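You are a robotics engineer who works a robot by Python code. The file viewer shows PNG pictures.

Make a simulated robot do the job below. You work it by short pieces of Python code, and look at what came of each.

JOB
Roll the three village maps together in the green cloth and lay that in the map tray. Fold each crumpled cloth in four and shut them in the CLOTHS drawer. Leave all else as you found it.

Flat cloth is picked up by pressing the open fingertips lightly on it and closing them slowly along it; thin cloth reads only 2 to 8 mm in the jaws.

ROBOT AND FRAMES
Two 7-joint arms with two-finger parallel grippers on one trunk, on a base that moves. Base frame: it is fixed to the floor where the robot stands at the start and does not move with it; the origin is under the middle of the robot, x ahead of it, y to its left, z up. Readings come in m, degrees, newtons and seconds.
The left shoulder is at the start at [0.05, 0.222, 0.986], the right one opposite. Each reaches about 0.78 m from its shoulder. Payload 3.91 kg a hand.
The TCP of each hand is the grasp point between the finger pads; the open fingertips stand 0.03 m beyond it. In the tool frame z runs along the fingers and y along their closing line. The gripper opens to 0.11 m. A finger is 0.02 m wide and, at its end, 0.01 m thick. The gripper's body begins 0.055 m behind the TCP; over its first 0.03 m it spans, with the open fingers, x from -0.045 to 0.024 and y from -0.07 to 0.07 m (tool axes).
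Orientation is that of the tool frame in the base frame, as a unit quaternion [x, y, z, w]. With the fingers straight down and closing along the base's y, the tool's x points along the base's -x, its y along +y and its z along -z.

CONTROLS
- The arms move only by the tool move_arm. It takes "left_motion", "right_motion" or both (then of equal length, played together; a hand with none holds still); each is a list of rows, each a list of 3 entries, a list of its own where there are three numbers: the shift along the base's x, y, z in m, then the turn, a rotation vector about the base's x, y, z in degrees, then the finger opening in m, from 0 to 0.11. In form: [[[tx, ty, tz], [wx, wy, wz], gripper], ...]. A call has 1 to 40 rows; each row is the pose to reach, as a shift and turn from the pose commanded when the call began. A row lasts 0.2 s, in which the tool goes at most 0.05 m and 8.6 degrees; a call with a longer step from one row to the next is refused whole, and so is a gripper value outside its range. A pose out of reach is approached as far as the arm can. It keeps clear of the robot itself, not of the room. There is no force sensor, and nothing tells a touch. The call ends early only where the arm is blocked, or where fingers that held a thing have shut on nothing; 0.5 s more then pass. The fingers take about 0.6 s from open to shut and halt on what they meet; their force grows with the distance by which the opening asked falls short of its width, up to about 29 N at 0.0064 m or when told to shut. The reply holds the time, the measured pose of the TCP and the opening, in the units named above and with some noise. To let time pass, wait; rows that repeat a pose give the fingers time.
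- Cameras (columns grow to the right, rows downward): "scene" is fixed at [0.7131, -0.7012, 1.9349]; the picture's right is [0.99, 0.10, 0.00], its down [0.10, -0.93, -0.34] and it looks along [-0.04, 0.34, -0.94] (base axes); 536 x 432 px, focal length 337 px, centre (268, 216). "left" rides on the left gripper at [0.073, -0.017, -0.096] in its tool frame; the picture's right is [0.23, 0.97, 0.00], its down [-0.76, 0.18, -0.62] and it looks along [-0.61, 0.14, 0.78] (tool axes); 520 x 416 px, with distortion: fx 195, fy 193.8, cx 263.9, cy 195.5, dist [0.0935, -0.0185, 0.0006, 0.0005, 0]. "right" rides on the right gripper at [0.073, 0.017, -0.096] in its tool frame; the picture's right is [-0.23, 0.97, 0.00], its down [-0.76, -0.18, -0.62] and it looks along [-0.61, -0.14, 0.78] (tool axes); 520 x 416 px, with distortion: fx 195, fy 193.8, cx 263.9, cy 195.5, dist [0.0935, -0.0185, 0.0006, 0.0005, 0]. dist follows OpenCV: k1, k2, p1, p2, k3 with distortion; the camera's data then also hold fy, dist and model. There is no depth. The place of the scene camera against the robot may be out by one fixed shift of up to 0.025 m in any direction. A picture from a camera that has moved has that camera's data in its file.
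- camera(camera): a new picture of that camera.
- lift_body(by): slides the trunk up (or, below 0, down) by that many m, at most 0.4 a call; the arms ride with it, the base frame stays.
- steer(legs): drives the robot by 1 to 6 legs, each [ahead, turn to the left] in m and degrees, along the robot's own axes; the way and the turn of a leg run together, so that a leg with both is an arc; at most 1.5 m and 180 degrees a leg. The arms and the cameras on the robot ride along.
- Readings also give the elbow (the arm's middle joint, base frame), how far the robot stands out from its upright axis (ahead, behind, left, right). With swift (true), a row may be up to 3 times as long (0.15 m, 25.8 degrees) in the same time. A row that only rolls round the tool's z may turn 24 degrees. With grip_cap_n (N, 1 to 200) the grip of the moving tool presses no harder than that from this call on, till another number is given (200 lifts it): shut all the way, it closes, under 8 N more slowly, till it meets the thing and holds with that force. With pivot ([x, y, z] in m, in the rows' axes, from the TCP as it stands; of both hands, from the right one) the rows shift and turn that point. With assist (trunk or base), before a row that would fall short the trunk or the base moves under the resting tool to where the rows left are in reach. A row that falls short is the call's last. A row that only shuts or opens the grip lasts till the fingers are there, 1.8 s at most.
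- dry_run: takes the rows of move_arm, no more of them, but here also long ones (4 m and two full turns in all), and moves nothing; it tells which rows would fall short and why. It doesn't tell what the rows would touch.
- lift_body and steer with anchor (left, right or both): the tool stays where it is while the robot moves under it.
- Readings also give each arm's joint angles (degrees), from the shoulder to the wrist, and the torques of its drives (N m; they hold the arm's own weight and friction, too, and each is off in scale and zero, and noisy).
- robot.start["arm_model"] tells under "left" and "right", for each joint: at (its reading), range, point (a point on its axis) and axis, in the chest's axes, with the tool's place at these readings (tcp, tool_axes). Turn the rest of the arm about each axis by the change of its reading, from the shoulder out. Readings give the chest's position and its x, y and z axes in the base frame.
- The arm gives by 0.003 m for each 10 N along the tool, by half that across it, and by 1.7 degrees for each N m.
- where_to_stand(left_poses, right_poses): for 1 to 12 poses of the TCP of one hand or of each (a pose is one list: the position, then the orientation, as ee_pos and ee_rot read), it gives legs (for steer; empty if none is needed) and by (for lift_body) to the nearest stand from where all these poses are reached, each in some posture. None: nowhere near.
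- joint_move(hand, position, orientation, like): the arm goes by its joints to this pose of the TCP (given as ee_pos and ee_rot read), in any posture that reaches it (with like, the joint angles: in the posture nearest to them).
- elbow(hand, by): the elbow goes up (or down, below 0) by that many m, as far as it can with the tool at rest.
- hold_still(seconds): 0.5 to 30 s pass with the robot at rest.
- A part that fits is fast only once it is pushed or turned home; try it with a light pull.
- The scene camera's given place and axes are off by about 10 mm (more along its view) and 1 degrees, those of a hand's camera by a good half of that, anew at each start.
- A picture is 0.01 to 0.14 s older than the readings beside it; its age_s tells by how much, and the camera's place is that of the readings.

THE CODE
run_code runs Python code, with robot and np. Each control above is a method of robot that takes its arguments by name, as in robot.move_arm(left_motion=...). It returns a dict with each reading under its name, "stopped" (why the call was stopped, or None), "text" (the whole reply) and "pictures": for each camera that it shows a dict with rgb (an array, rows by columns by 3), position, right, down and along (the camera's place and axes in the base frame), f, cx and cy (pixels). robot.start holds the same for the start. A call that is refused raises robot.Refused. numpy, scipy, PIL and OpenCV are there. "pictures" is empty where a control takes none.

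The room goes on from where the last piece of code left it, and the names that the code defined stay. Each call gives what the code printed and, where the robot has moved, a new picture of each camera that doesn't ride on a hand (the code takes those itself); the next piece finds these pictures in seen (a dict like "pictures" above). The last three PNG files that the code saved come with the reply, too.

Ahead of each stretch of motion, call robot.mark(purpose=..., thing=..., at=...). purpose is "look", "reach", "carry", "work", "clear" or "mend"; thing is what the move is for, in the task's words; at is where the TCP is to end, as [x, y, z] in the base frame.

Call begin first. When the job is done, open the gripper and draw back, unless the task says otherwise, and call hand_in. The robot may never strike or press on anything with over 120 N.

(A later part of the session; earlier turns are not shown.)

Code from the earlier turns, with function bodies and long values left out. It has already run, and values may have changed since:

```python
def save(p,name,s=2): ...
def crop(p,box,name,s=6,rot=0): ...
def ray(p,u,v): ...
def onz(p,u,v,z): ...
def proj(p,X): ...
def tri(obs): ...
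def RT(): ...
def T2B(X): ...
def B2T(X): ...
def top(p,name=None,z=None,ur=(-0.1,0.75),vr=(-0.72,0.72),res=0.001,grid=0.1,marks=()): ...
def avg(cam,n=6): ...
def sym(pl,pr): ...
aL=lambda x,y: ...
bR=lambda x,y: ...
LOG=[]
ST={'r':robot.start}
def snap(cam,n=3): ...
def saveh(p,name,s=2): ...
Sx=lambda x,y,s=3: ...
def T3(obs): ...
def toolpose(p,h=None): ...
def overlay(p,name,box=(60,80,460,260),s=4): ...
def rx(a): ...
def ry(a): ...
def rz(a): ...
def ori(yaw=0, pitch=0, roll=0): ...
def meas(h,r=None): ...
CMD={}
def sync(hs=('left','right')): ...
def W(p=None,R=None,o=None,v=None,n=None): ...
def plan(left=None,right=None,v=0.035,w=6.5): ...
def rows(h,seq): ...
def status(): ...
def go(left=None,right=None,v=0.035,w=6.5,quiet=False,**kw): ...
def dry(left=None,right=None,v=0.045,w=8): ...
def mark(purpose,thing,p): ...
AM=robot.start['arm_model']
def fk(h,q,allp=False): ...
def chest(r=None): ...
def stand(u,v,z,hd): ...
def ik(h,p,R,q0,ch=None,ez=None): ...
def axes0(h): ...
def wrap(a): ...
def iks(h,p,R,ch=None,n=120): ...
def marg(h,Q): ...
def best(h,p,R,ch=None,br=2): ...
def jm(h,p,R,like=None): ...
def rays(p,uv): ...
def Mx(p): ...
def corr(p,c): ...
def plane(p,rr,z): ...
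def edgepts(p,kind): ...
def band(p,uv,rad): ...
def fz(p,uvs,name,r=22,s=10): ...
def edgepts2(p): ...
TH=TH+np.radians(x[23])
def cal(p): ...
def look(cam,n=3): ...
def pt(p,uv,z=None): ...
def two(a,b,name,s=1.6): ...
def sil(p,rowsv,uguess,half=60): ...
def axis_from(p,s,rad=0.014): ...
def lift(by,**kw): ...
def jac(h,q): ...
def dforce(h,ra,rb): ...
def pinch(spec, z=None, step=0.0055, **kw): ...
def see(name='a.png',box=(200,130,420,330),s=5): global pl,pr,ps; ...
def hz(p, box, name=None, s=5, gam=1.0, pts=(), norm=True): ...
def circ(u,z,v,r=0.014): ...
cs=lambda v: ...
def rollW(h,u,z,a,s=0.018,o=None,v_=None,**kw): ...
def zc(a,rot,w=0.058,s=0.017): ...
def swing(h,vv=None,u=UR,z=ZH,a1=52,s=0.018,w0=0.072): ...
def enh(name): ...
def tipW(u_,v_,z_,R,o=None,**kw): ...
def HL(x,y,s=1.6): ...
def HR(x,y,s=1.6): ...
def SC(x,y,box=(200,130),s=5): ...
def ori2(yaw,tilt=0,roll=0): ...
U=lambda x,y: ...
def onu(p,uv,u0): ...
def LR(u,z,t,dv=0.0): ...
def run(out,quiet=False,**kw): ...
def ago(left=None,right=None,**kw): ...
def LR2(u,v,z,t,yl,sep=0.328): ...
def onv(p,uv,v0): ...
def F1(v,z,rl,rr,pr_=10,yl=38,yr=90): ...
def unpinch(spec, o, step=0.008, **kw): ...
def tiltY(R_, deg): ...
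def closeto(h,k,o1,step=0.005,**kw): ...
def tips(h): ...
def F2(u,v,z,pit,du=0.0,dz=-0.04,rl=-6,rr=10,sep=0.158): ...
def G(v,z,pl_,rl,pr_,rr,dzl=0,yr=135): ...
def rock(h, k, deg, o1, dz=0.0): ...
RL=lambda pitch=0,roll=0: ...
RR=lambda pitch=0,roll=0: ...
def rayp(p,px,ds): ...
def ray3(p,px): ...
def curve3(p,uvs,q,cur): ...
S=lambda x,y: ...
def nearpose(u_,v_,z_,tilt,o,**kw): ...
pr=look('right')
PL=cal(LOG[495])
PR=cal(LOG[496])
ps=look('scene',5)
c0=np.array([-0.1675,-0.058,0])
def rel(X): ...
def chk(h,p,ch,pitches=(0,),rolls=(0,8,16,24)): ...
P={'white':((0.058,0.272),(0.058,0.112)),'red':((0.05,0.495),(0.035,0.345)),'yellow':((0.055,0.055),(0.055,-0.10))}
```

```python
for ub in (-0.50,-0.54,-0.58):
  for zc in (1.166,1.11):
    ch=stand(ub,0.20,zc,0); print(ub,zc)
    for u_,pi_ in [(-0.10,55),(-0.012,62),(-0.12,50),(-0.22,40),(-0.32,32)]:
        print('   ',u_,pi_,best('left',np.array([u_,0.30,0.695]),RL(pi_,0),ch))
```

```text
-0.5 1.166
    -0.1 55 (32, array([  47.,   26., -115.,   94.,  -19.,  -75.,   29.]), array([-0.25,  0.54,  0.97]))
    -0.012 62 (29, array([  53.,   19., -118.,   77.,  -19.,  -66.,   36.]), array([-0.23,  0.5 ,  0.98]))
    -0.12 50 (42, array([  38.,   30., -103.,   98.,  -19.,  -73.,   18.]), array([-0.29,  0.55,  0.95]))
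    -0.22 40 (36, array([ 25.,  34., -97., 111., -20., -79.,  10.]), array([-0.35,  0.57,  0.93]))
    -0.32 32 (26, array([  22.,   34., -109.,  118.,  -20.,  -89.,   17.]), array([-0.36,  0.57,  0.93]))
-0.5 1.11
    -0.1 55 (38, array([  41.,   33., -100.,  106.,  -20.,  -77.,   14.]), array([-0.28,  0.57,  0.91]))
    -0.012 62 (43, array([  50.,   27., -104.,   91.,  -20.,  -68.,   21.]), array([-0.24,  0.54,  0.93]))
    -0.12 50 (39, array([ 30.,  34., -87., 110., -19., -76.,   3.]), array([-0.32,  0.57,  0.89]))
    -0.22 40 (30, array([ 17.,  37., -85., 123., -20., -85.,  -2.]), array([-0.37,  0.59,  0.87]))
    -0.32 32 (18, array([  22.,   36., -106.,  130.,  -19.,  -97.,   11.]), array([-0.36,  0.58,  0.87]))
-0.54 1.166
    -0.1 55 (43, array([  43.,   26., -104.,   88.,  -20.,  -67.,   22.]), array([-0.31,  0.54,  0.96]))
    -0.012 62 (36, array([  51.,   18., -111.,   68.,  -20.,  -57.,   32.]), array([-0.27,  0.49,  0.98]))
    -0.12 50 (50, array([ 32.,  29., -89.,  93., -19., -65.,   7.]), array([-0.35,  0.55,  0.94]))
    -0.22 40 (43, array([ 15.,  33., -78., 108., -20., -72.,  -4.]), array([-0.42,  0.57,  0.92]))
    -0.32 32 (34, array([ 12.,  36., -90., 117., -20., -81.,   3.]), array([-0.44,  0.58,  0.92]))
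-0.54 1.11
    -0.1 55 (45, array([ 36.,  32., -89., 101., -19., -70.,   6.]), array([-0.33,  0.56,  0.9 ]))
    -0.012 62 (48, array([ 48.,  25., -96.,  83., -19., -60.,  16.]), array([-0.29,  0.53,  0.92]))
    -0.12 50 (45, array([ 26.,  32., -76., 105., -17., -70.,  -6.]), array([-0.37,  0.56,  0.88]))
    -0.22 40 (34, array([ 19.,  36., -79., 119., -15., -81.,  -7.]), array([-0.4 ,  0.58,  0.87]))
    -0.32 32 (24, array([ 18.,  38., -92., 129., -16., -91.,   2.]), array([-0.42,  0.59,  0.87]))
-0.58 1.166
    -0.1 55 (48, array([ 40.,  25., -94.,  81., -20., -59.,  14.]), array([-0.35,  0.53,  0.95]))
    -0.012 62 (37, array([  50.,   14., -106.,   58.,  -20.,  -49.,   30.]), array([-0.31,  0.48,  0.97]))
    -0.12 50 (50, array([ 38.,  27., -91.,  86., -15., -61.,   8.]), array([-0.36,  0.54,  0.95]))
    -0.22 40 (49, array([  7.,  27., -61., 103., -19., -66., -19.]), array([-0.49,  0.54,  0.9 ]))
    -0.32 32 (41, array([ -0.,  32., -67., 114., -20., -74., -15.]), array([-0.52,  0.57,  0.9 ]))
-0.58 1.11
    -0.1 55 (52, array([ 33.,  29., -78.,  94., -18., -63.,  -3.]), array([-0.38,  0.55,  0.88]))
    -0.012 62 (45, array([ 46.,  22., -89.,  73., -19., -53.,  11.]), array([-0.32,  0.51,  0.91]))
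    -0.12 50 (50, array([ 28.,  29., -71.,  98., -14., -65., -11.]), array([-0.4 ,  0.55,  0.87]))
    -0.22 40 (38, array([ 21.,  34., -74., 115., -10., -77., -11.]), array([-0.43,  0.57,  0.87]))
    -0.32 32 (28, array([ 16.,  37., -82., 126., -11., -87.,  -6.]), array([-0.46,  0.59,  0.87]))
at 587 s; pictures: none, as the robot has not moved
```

```python
p0=CMD['left'][0].copy()
mark('clear','yellow cloth',[0.20,0.04,0.91])
ago(left=[W(p0+[0,0,0.025],RL(6,0),0.096),W(np.array([0.20,0.04,0.91]),RL(30,0),0.06)],quiet=True)
pl=look('left'); YEL=pl
def basepose():
    x,y,h=ST['r']['robot x, y, heading']; b=B2T([x,y,0]); return b[0],b[1],h-np.degrees(TH)
def sim(b,legs):
    u_,v_,h=b
    for a,t in legs:
        for i in range(200):
            hm=np.radians(h+t/400); u_+=a/200*np.cos(hm); v_+=a/200*np.sin(hm); h+=t/200
    return np.array([u_,v_,h])
from scipy.optimize import fsolve
b=basepose(); print(b)
f=lambda x: sim(b,[[x[0],x[1]-b[2]],[x[0],-x[1]]])[:2]-[-0.55,0.20]
x=fsolve(f,[-0.25,-67]); legs=[[float(x[0]),float(x[1]-b[2])],[float(x[0]),float(-x[1])]]; print(legs,sim(b,legs))
mark('reach','CLOTHS drawer handle',[-0.18,0.31,0.91])
r=robot.steer(legs=legs); ST['r']=r; sync(); print(r['stopped'],basepose()); status()
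see(box=(130,20,450,300),s=3)
```

```text
5 rows; every row is in reach
(np.float64(-0.16734727842987618), np.float64(-0.05799987031746882), np.float64(-1.7088851364540822))
[[-0.24414332981275, -65.41428553017309], [-0.24414332981275, 67.12317066662717]] [-0.55  0.2   0.  ]
None (np.float64(-0.5548027245167437), np.float64(0.19951765781921263), np.float64(0.1911148635459199))
left [-0.1902  0.3101  0.9105] err mm [0. 0. 0.] deg 0.0 open 0.0598 q [86.1, 36.7, -108.7, 134.5, 43.2, -85.1, 16.4] el [-0.26  0.59  1.14]
right [-0.3332  0.1633  0.8899] err mm [0. 0. 0.] deg 0.0 open 0.0401 q [73.4, 20.8, -97.6, 133.0, 71.5, -90.1, 21.5] el [-0.23 -0.11  1.08]
t 595.1 stopped None chest [-0.5533  0.1997  1.1663]
at 595 s; pictures: scene, a.png, s.png
```

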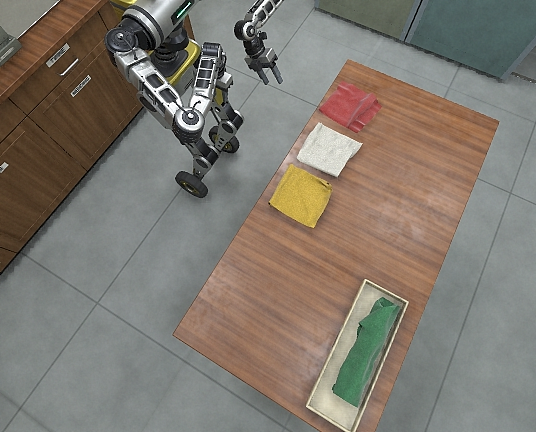

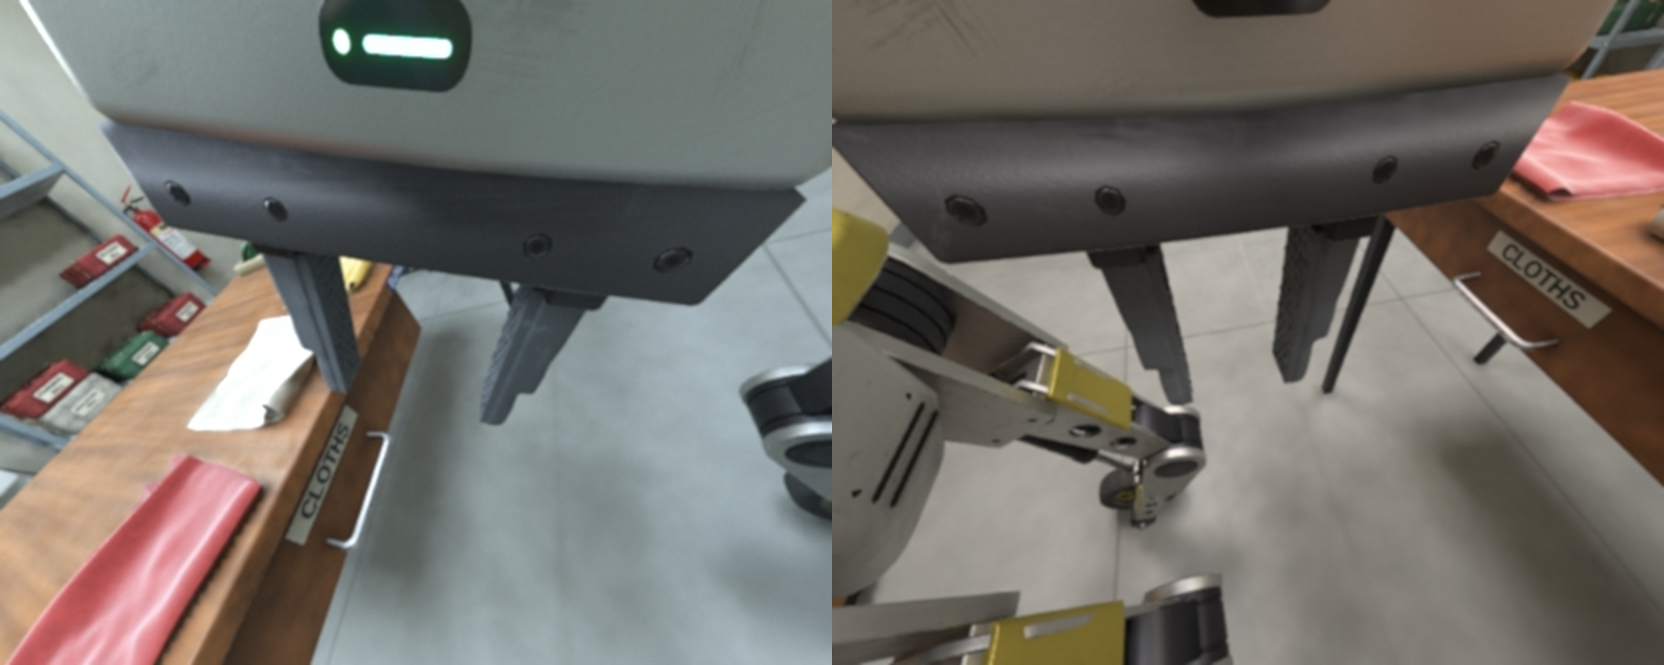

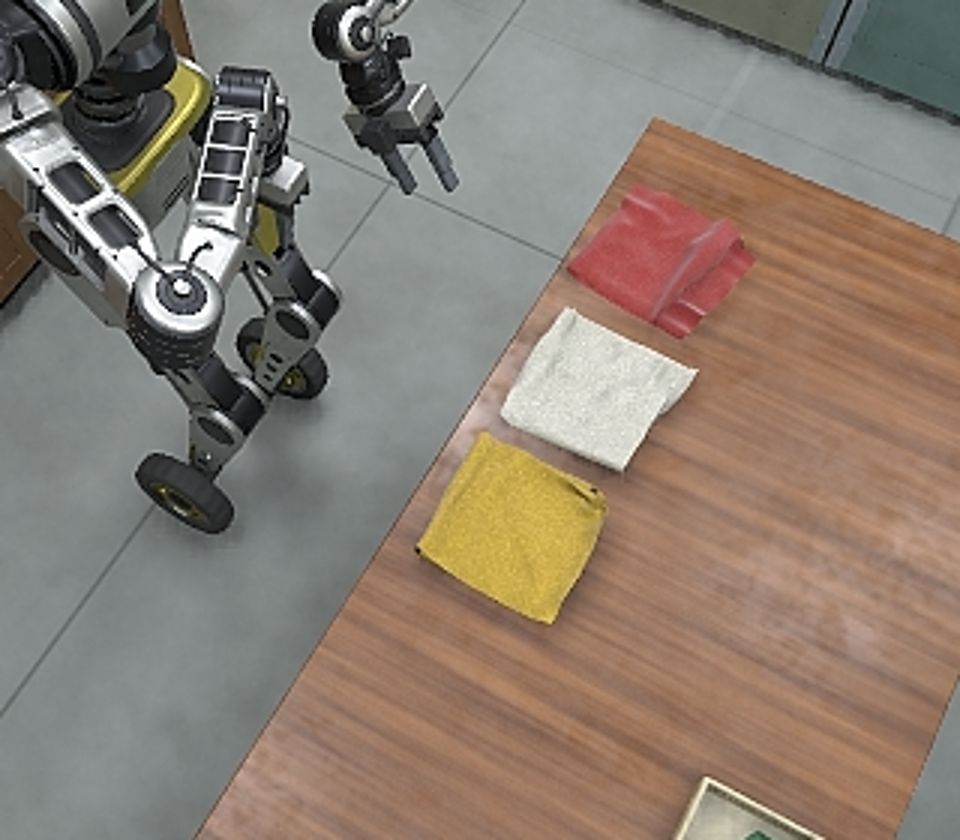

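```python
bar=[[0.022,0.24,0.695],[-0.012,0.24,0.695],[-0.012,0.36,0.695],[0.022,0.36,0.695]]
edge=[[0,v_,0.796] for v_ in np.linspace(0,0.6,20)]
hz(pl,(150,230,290,370),'a.png',s=7,pts=[np.array(bar),np.array(edge)])
hz(pr,(370,110,520,250),'b.png',s=7,pts=[np.array(bar),np.array(edge)])
top(ps,'t.png',ur=(-0.05,0.35),vr=(-0.2,0.65),res=0.0006,grid=0.05);
```

```text
at 595 s; pictures: a.png, b.png, t.png
```

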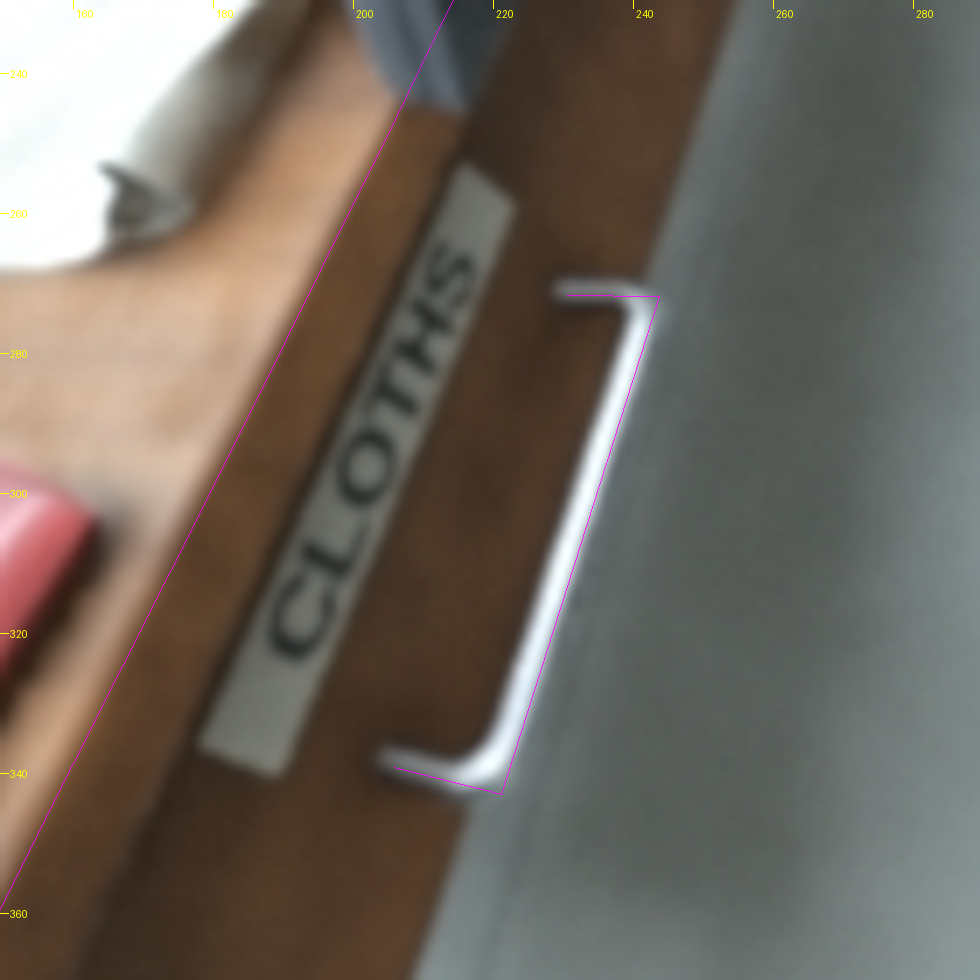

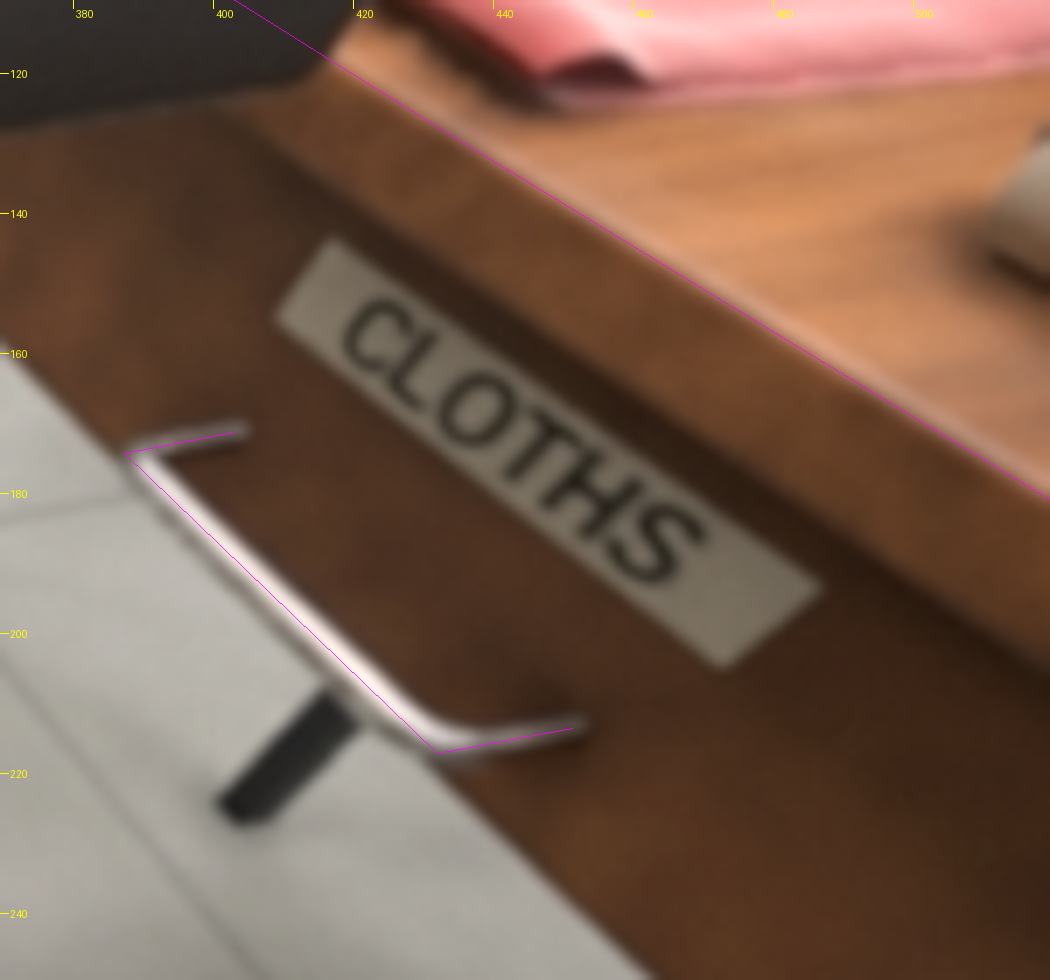

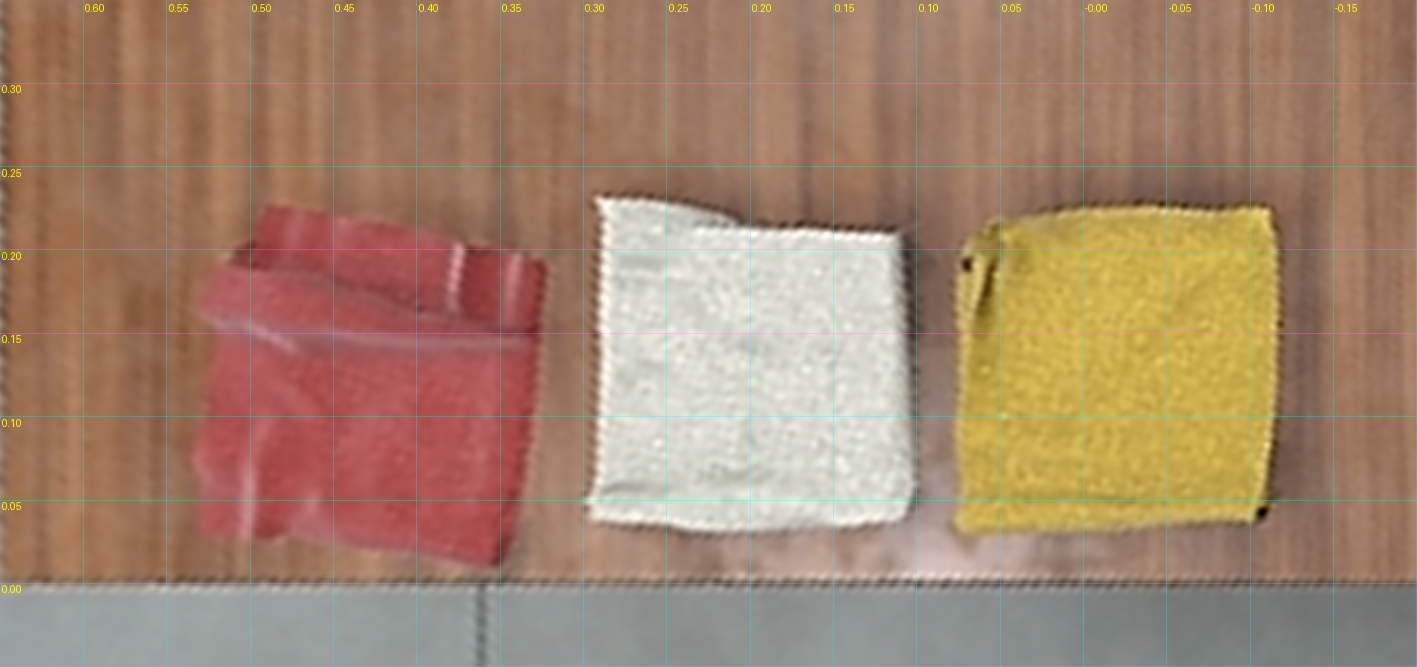

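```python
for i in range(10): 
    p=LOG[i]; print(i,p['cam'],B2T(p['position']).round(2),p['r']['time_s'])
s0=robot.start['pictures']; print(s0.keys())
R1=[p for p in LOG[:6] if p['cam']=='right'][0]
two(LOG[0],R1,'a.png')
```

```text
0 left [-0.45  0.26  1.09] 0.0
1 right [-0.3  -0.4   1.09] 0.0
2 scene [ 0.3  -0.52  1.93] 0.0
3 left [0.15 0.23 1.09] 3.0
4 right [ 0.02 -0.43  1.09] 3.0
5 scene [ 0.3  -0.52  1.93] 3.0
6 left [0.16 0.23 1.2 ] 4.9
7 right [ 0.02 -0.43  1.19] 4.9
8 scene [ 0.3  -0.52  1.93] 4.9
9 left [0.27 0.23 1.02] 9.4
dict_keys(['scene', 'right', 'left'])
at 595 s; pictures: a.png
```

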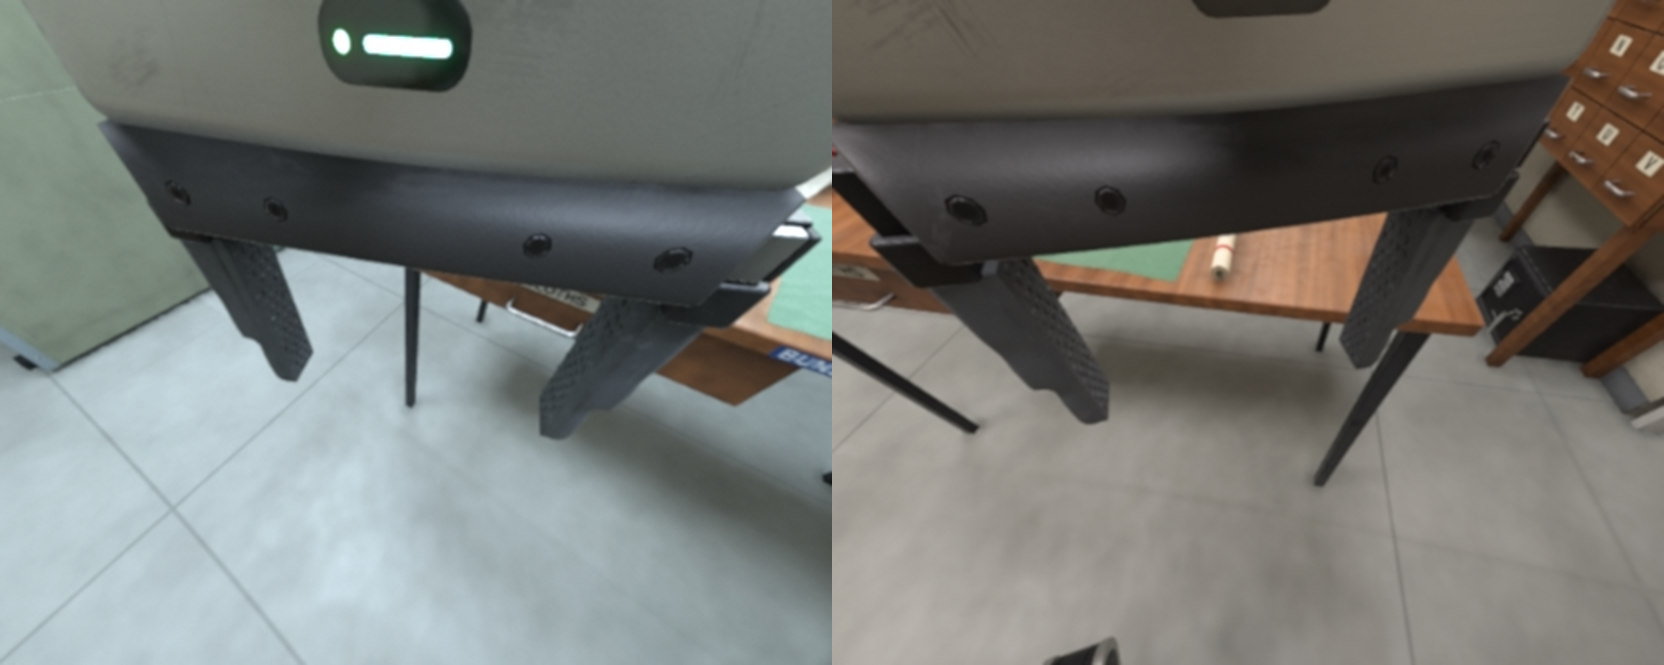

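```python
HB=np.array([-0.011,0.30,0.696])
def hpose(u_,pitch,o,back=0.012,**kw):
    R_=RL(pitch,0); return W(np.array([u_,HB[1],HB[2]])-back*R_[:,2],R_,o,**kw)
wg=hpose(HB[0],62,0.034,v=0.02)
mark('reach','CLOTHS drawer handle',wg['p'])
ago(left=[hpose(HB[0],58,0.036,back=0.085),wg],v=0.04)
pl=look('left');pr=look('right'); two(pl,pr,'a.png')
```

```text
10 rows; every row is in reach
left [-0.0216  0.3002  0.7019] err mm [0.  0.2 0.3] deg 0.1 open 0.0336 q [58.1, 14.6, -122.9, 68.9, -13.2, -59.4, 39.3] el [-0.26  0.48  1.  ]
right [-0.3336  0.1636  0.8898] err mm [-0.5  0.3 -0.1] deg 0.1 open 0.0401 q [73.4, 20.8, -97.7, 132.9, 71.4, -90.1, 21.5] el [-0.23 -0.11  1.08]
t 597.3 stopped None chest [-0.5537  0.1999  1.1668]
at 597 s; pictures: scene, a.png
```

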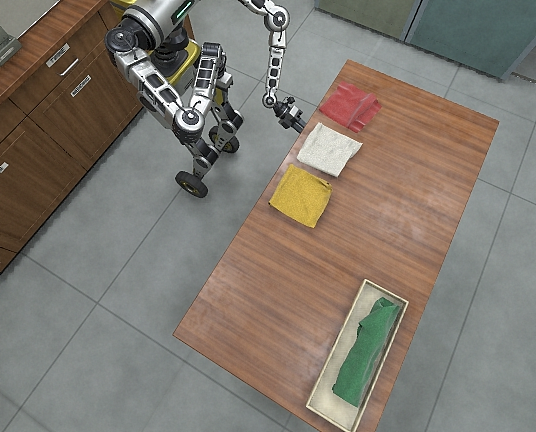

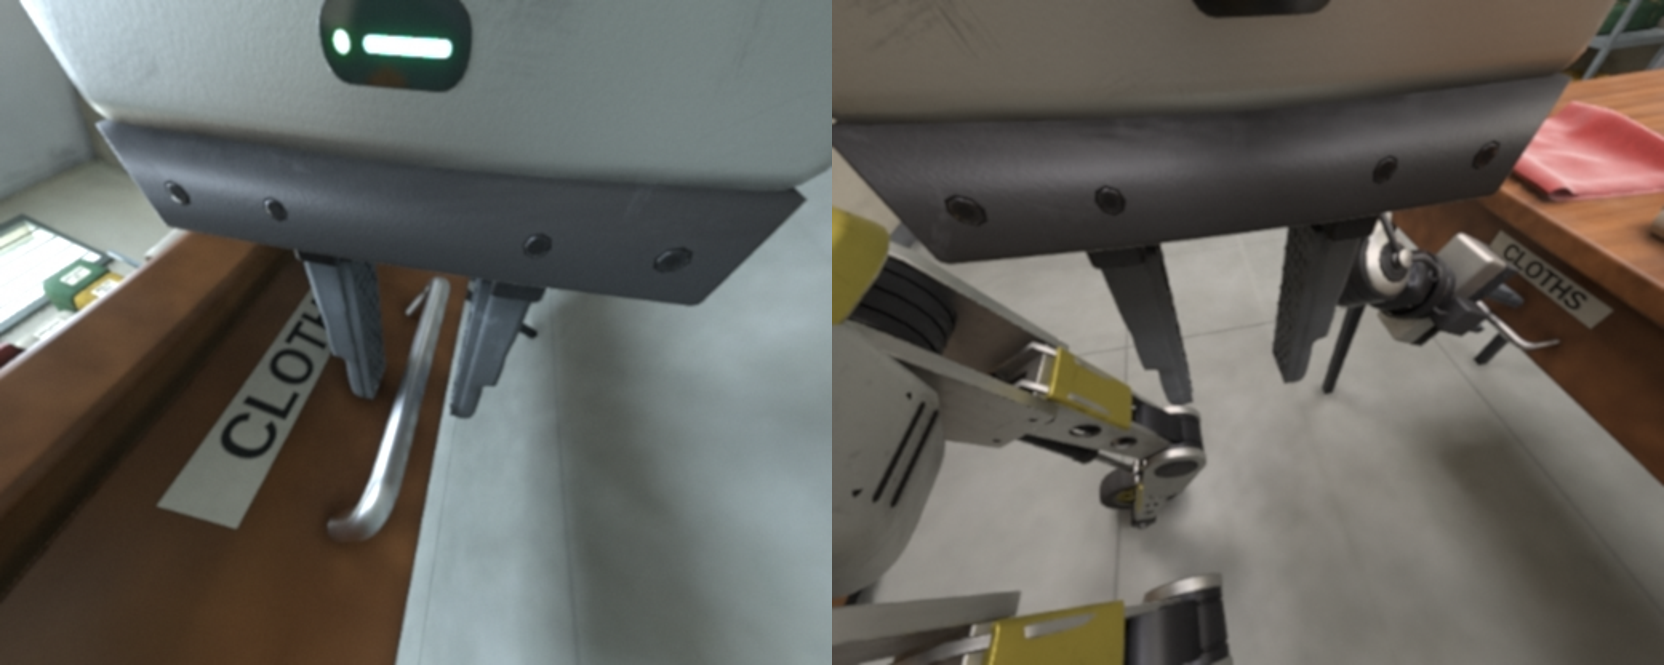

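```python
p,R_,o=CMD['left']
mark('work','CLOTHS drawer: pull open',hpose(HB[0]-0.20,46,0)['p'])
run({'left':[(p,R_,0.0)]},quiet=True); print('grip',ST['r']['left_opening'])
ago(left=[hpose(HB[0]-0.05,61,0.0,v=0.018),hpose(HB[0]-0.20,46,0.0,v=0.026)])
pl=look('left');pr=look('right'); two(pl,pr,'a.png'); ps=look('scene',4); crop(ps,(190,40,400,250),'s.png',5)
```

```text
grip 0.0096
9 rows; every row is in reach
left [-0.2206  0.3006  0.7051] err mm [-0.9  0.6  0.8] deg 0.4 open 0.0098 q [51.5, 26.1, -123.7, 106.7, -9.7, -81.9, 31.9] el [-0.3   0.54  0.99]
right [-0.3338  0.1637  0.89  ] err mm [-0.6  0.4  0.1] deg 0.1 open 0.0401 q [73.3, 20.8, -97.7, 132.9, 71.3, -90.0, 21.4] el [-0.23 -0.11  1.08]
t 600.5 stopped None chest [-0.5539  0.2     1.1671]
at 601 s; pictures: scene, a.png, s.png
```

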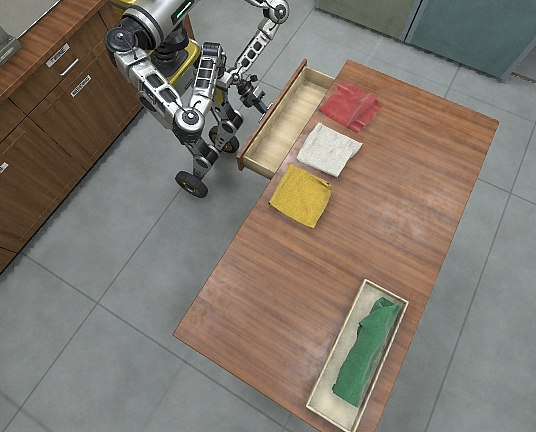

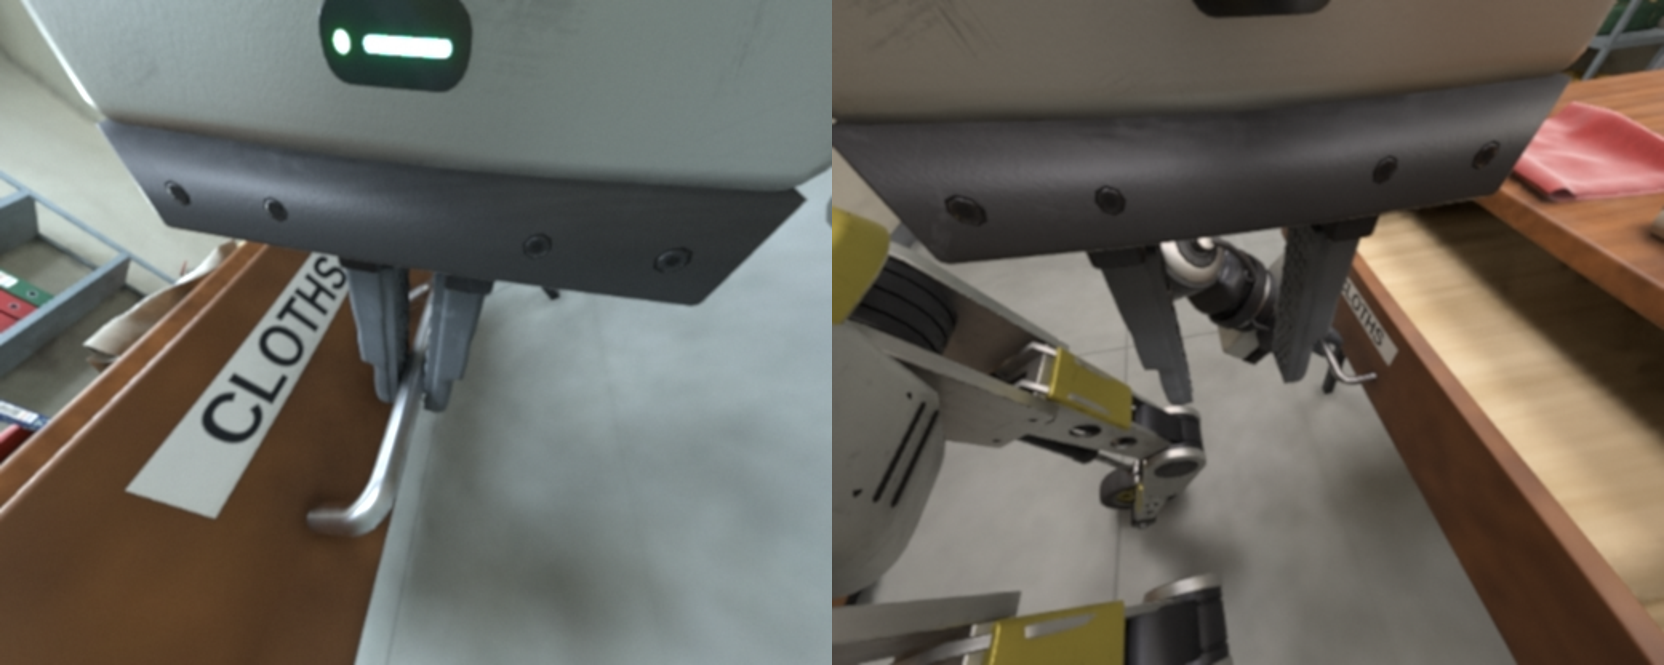

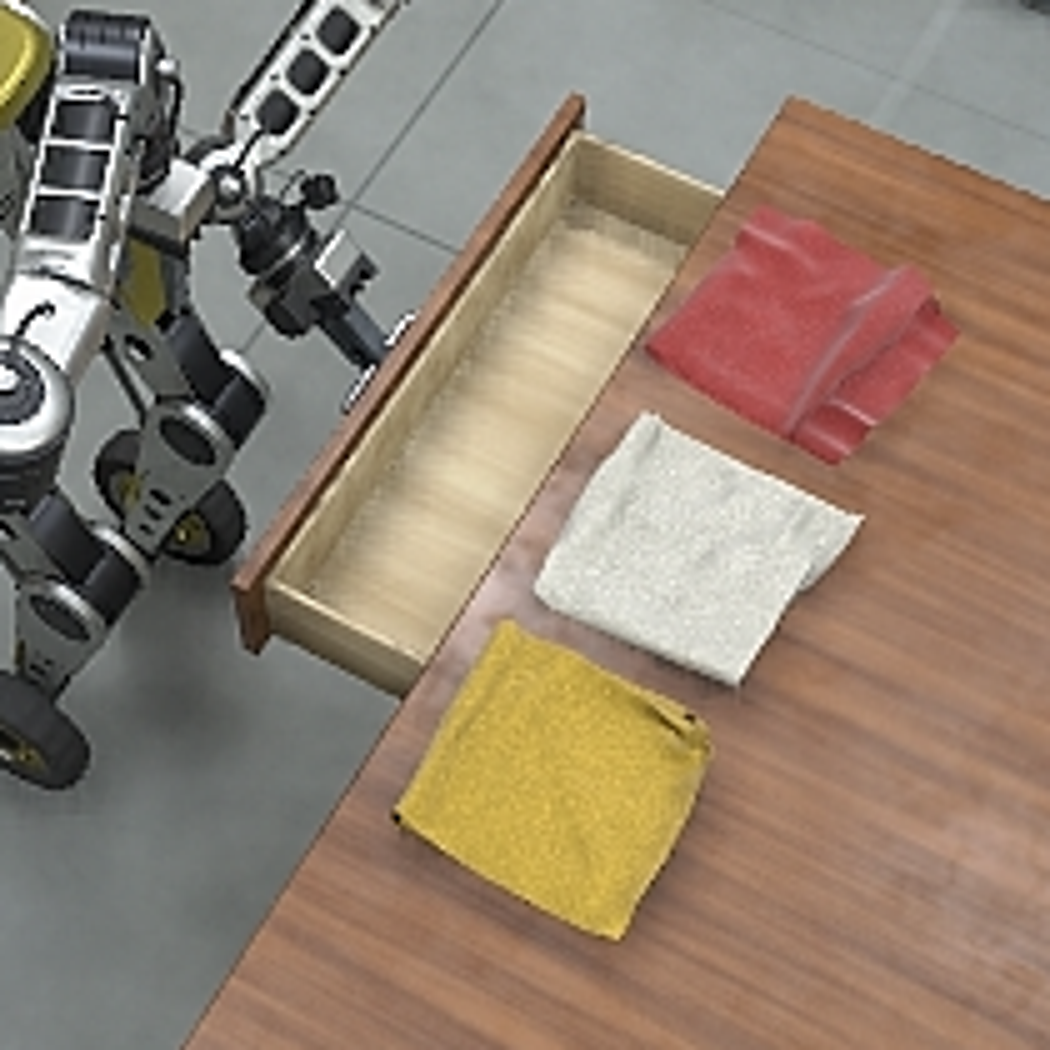

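```python
C=lambda x,y:(190+x/5-0.5,40+y/5-0.5)
for n,a in [('front top L near',(572,95)),('front top L far',(584,99)),('front top R near',(233,585)),('front top R far',(247,591))]: print(n,pt(ps,C(*a),0.762))
for n,a in [('inner top L',(578,137)),('inner top R',(280,583)),('wall L at table',(720,193)),('wall R at table',(422,657))]: print(n,[pt(ps,C(*a),z) for z in (0.735,0.745,0.755)])
for n,a in [('floor L',(572,200)),('floor wall L',(688,245)),('floor front',(315,590)),('floor front',(440,400))]: print(n,[pt(ps,C(*a),z) for z in (0.665,0.675,0.685)])
hz(pr,(310,120,520,416),'a.png',s=4,gam=0.7); crop(ps,(230,50,345,190),'s.png',8)
```

```text
front top L near [-0.1786  0.5917  0.762 ]
front top L far [-0.1671  0.5927  0.762 ]
front top R near [-0.1773  0.0151  0.762 ]
front top R far [-0.1648  0.0159  0.762 ]
inner top L [array([-0.1618,  0.5763,  0.735 ]), array([-0.158 ,  0.5671,  0.745 ]), array([-0.1541,  0.5579,  0.755 ])]
inner top R [array([-0.1561,  0.0477,  0.735 ]), array([-0.1523,  0.043 ,  0.745 ]), array([-0.1485,  0.0382,  0.755 ])]
wall L at table [array([-0.0218,  0.5807,  0.735 ]), array([-0.0191,  0.5715,  0.745 ]), array([-0.0165,  0.5622,  0.755 ])]
wall R at table [array([-0.0227,  0.0455,  0.735 ]), array([-0.02  ,  0.0408,  0.745 ]), array([-0.0174,  0.036 ,  0.755 ])]
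floor L [array([-0.1581,  0.5703,  0.665 ]), array([-0.1545,  0.5617,  0.675 ]), array([-0.1509,  0.553 ,  0.685 ])]
floor wall L [array([-0.0394,  0.5758,  0.665 ]), array([-0.0368,  0.5671,  0.675 ]), array([-0.0341,  0.5585,  0.685 ])]
floor front [array([-0.153 ,  0.0898,  0.665 ]), array([-0.1494,  0.085 ,  0.675 ]), array([-0.1459,  0.0801,  0.685 ])]
floor front [array([-0.1555,  0.3122,  0.665 ]), array([-0.152 ,  0.3056,  0.675 ]), array([-0.1484,  0.299 ,  0.685 ])]
at 601 s; pictures: a.png, s.png
```

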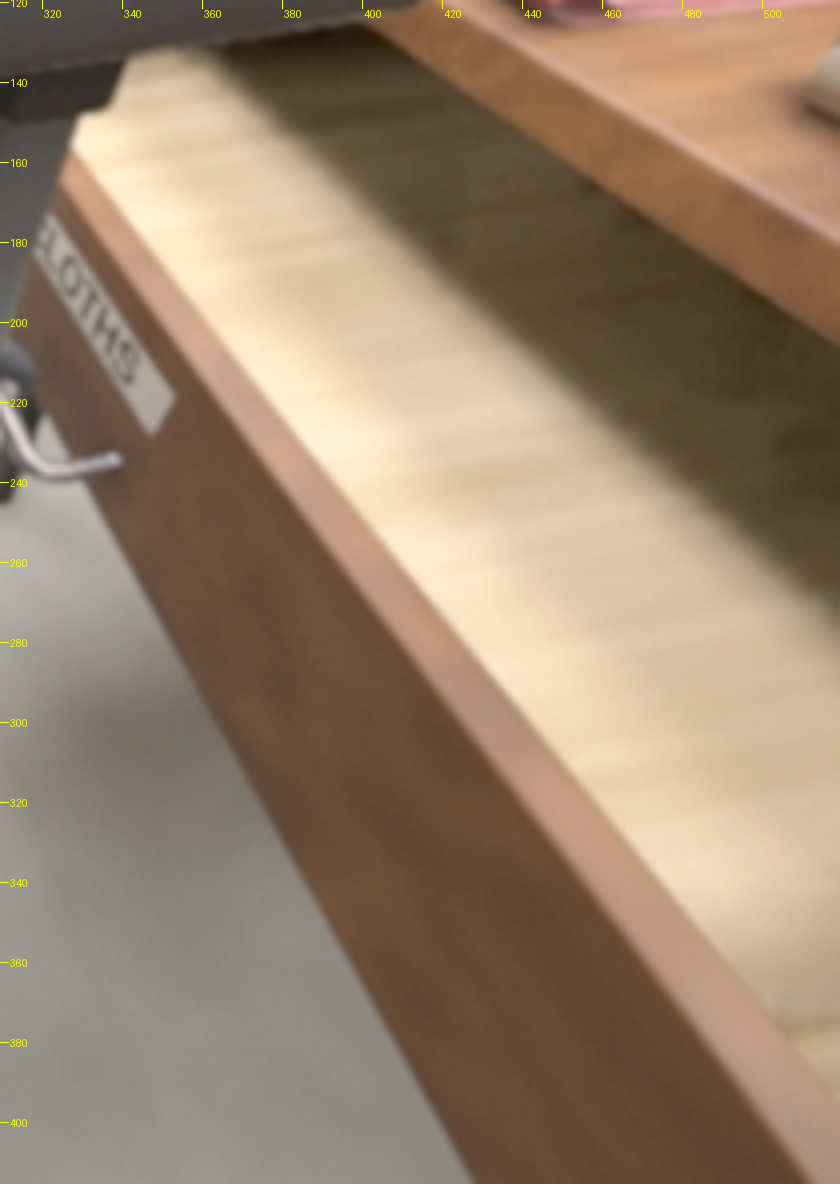

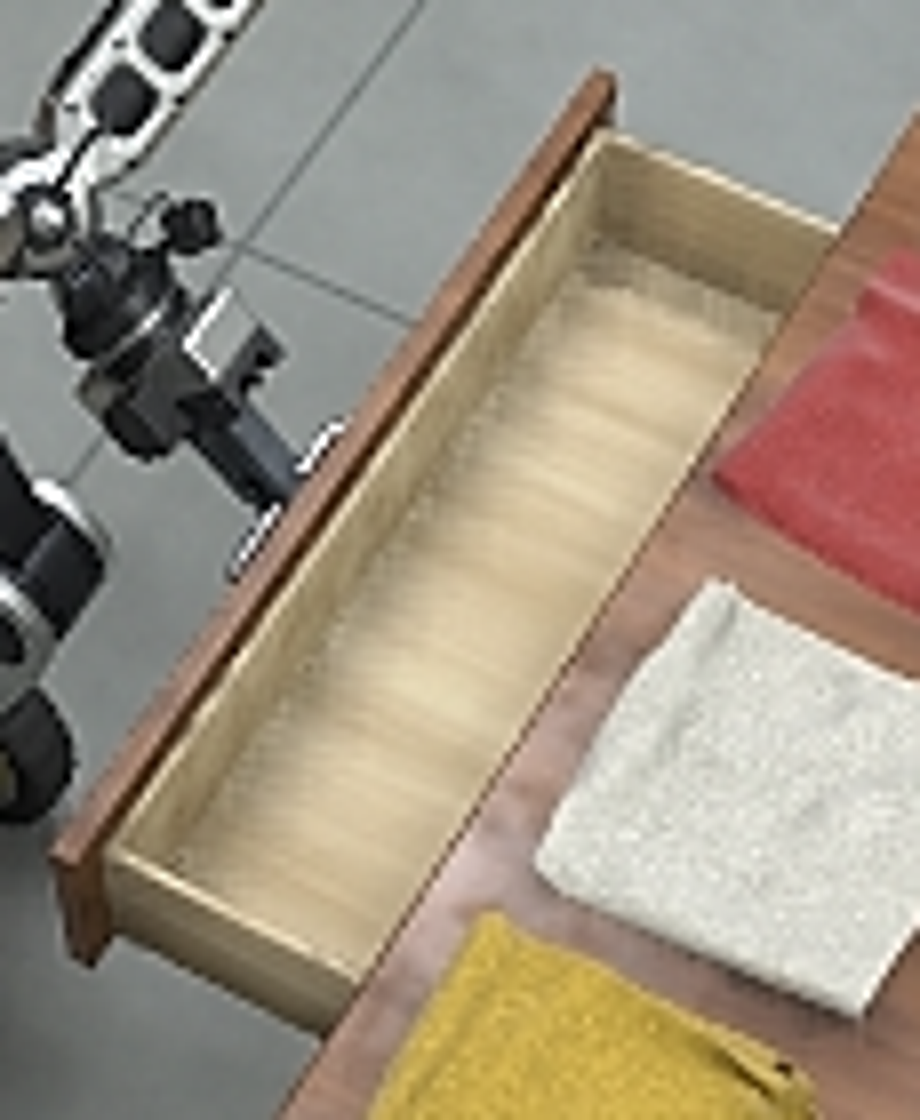

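```python
mark('work','CLOTHS drawer: pull open',hpose(HB[0]-0.30,34,0)['p'])
ago(left=[hpose(HB[0]-0.30,34,0.0,v=0.012)])
pl=look('left');pr=look('right'); two(pl,pr,'a.png'); ps=look('scene',4); crop(ps,(180,30,390,240),'s.png',5)
```

```text
9 rows; left hand would fall short: row 8, 9 (row 8: the arm would meet the robot's body; short by 0.004 m and 0.0 degrees; no clear posture reaches the last pose from here; it does with the base -0.1 m ahead and 0.0 to the left; it does with the tool turned by [6.0, 14.0, 0.0] degrees about the base axes; with assist the robot looks for a place from which the rows are in reach)
Traceback (most recent call last):
  File "code272", line 2, in <module>
    ago(left=[hpose(HB[0]-0.30,34,0.0,v=0.012)])
    ~~~^^^^^^^^^^^^^^^^^^^^^^^^^^^^^^^^^^^^^^^^^
  File "code111", line 15, in ago
    if 'every row' not in r['text']: raise RuntimeError('reach')
                                     ^^^^^^^^^^^^^^^^^^^^^^^^^^^
RuntimeError: reach
at 601 s; pictures: scene
```

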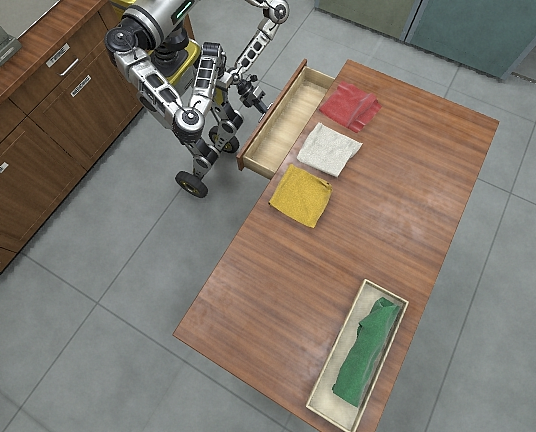

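```python
for pi_ in (28,22,18):
    dry(left=[hpose(HB[0]-0.30,pi_,0.0,v=0.012)])
```

```text
9 rows; every row is in reach
8 rows; every row is in reach
8 rows; every row is in reach
at 601 s; pictures: scene
```

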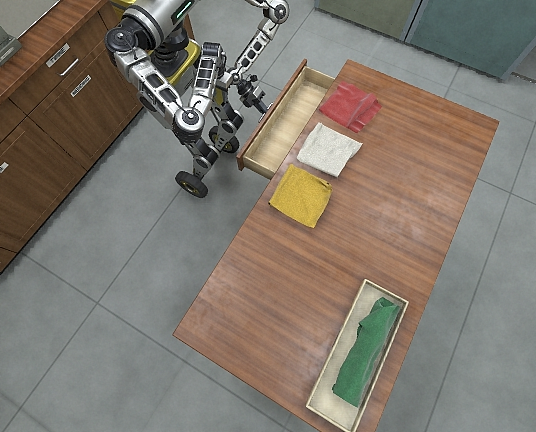

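```python
mark('work','CLOTHS drawer: pull open',hpose(HB[0]-0.30,24,0)['p'])
ago(left=[hpose(HB[0]-0.30,24,0.0,v=0.011)])
pl=look('left');pr=look('right'); two(pl,pr,'a.png'); ps=look('scene',4); crop(ps,(180,30,390,240),'s.png',5)
```

```text
9 rows; every row is in reach
left [-0.3164  0.3005  0.7088] err mm [-0.5  0.5  1.8] deg 0.5 open 0.0098 q [49.9, 29.5, -121.7, 119.7, 7.8, -82.2, 26.6] el [-0.31  0.56  0.99]
right [-0.3336  0.1636  0.8899] err mm [-0.5  0.3  0. ] deg 0.1 open 0.0401 q [73.4, 20.8, -97.7, 132.9, 71.4, -90.1, 21.5] el [-0.23 -0.11  1.08]
t 602.7 stopped None chest [-0.5537  0.2001  1.1666]
at 603 s; pictures: scene, a.png, s.png
```

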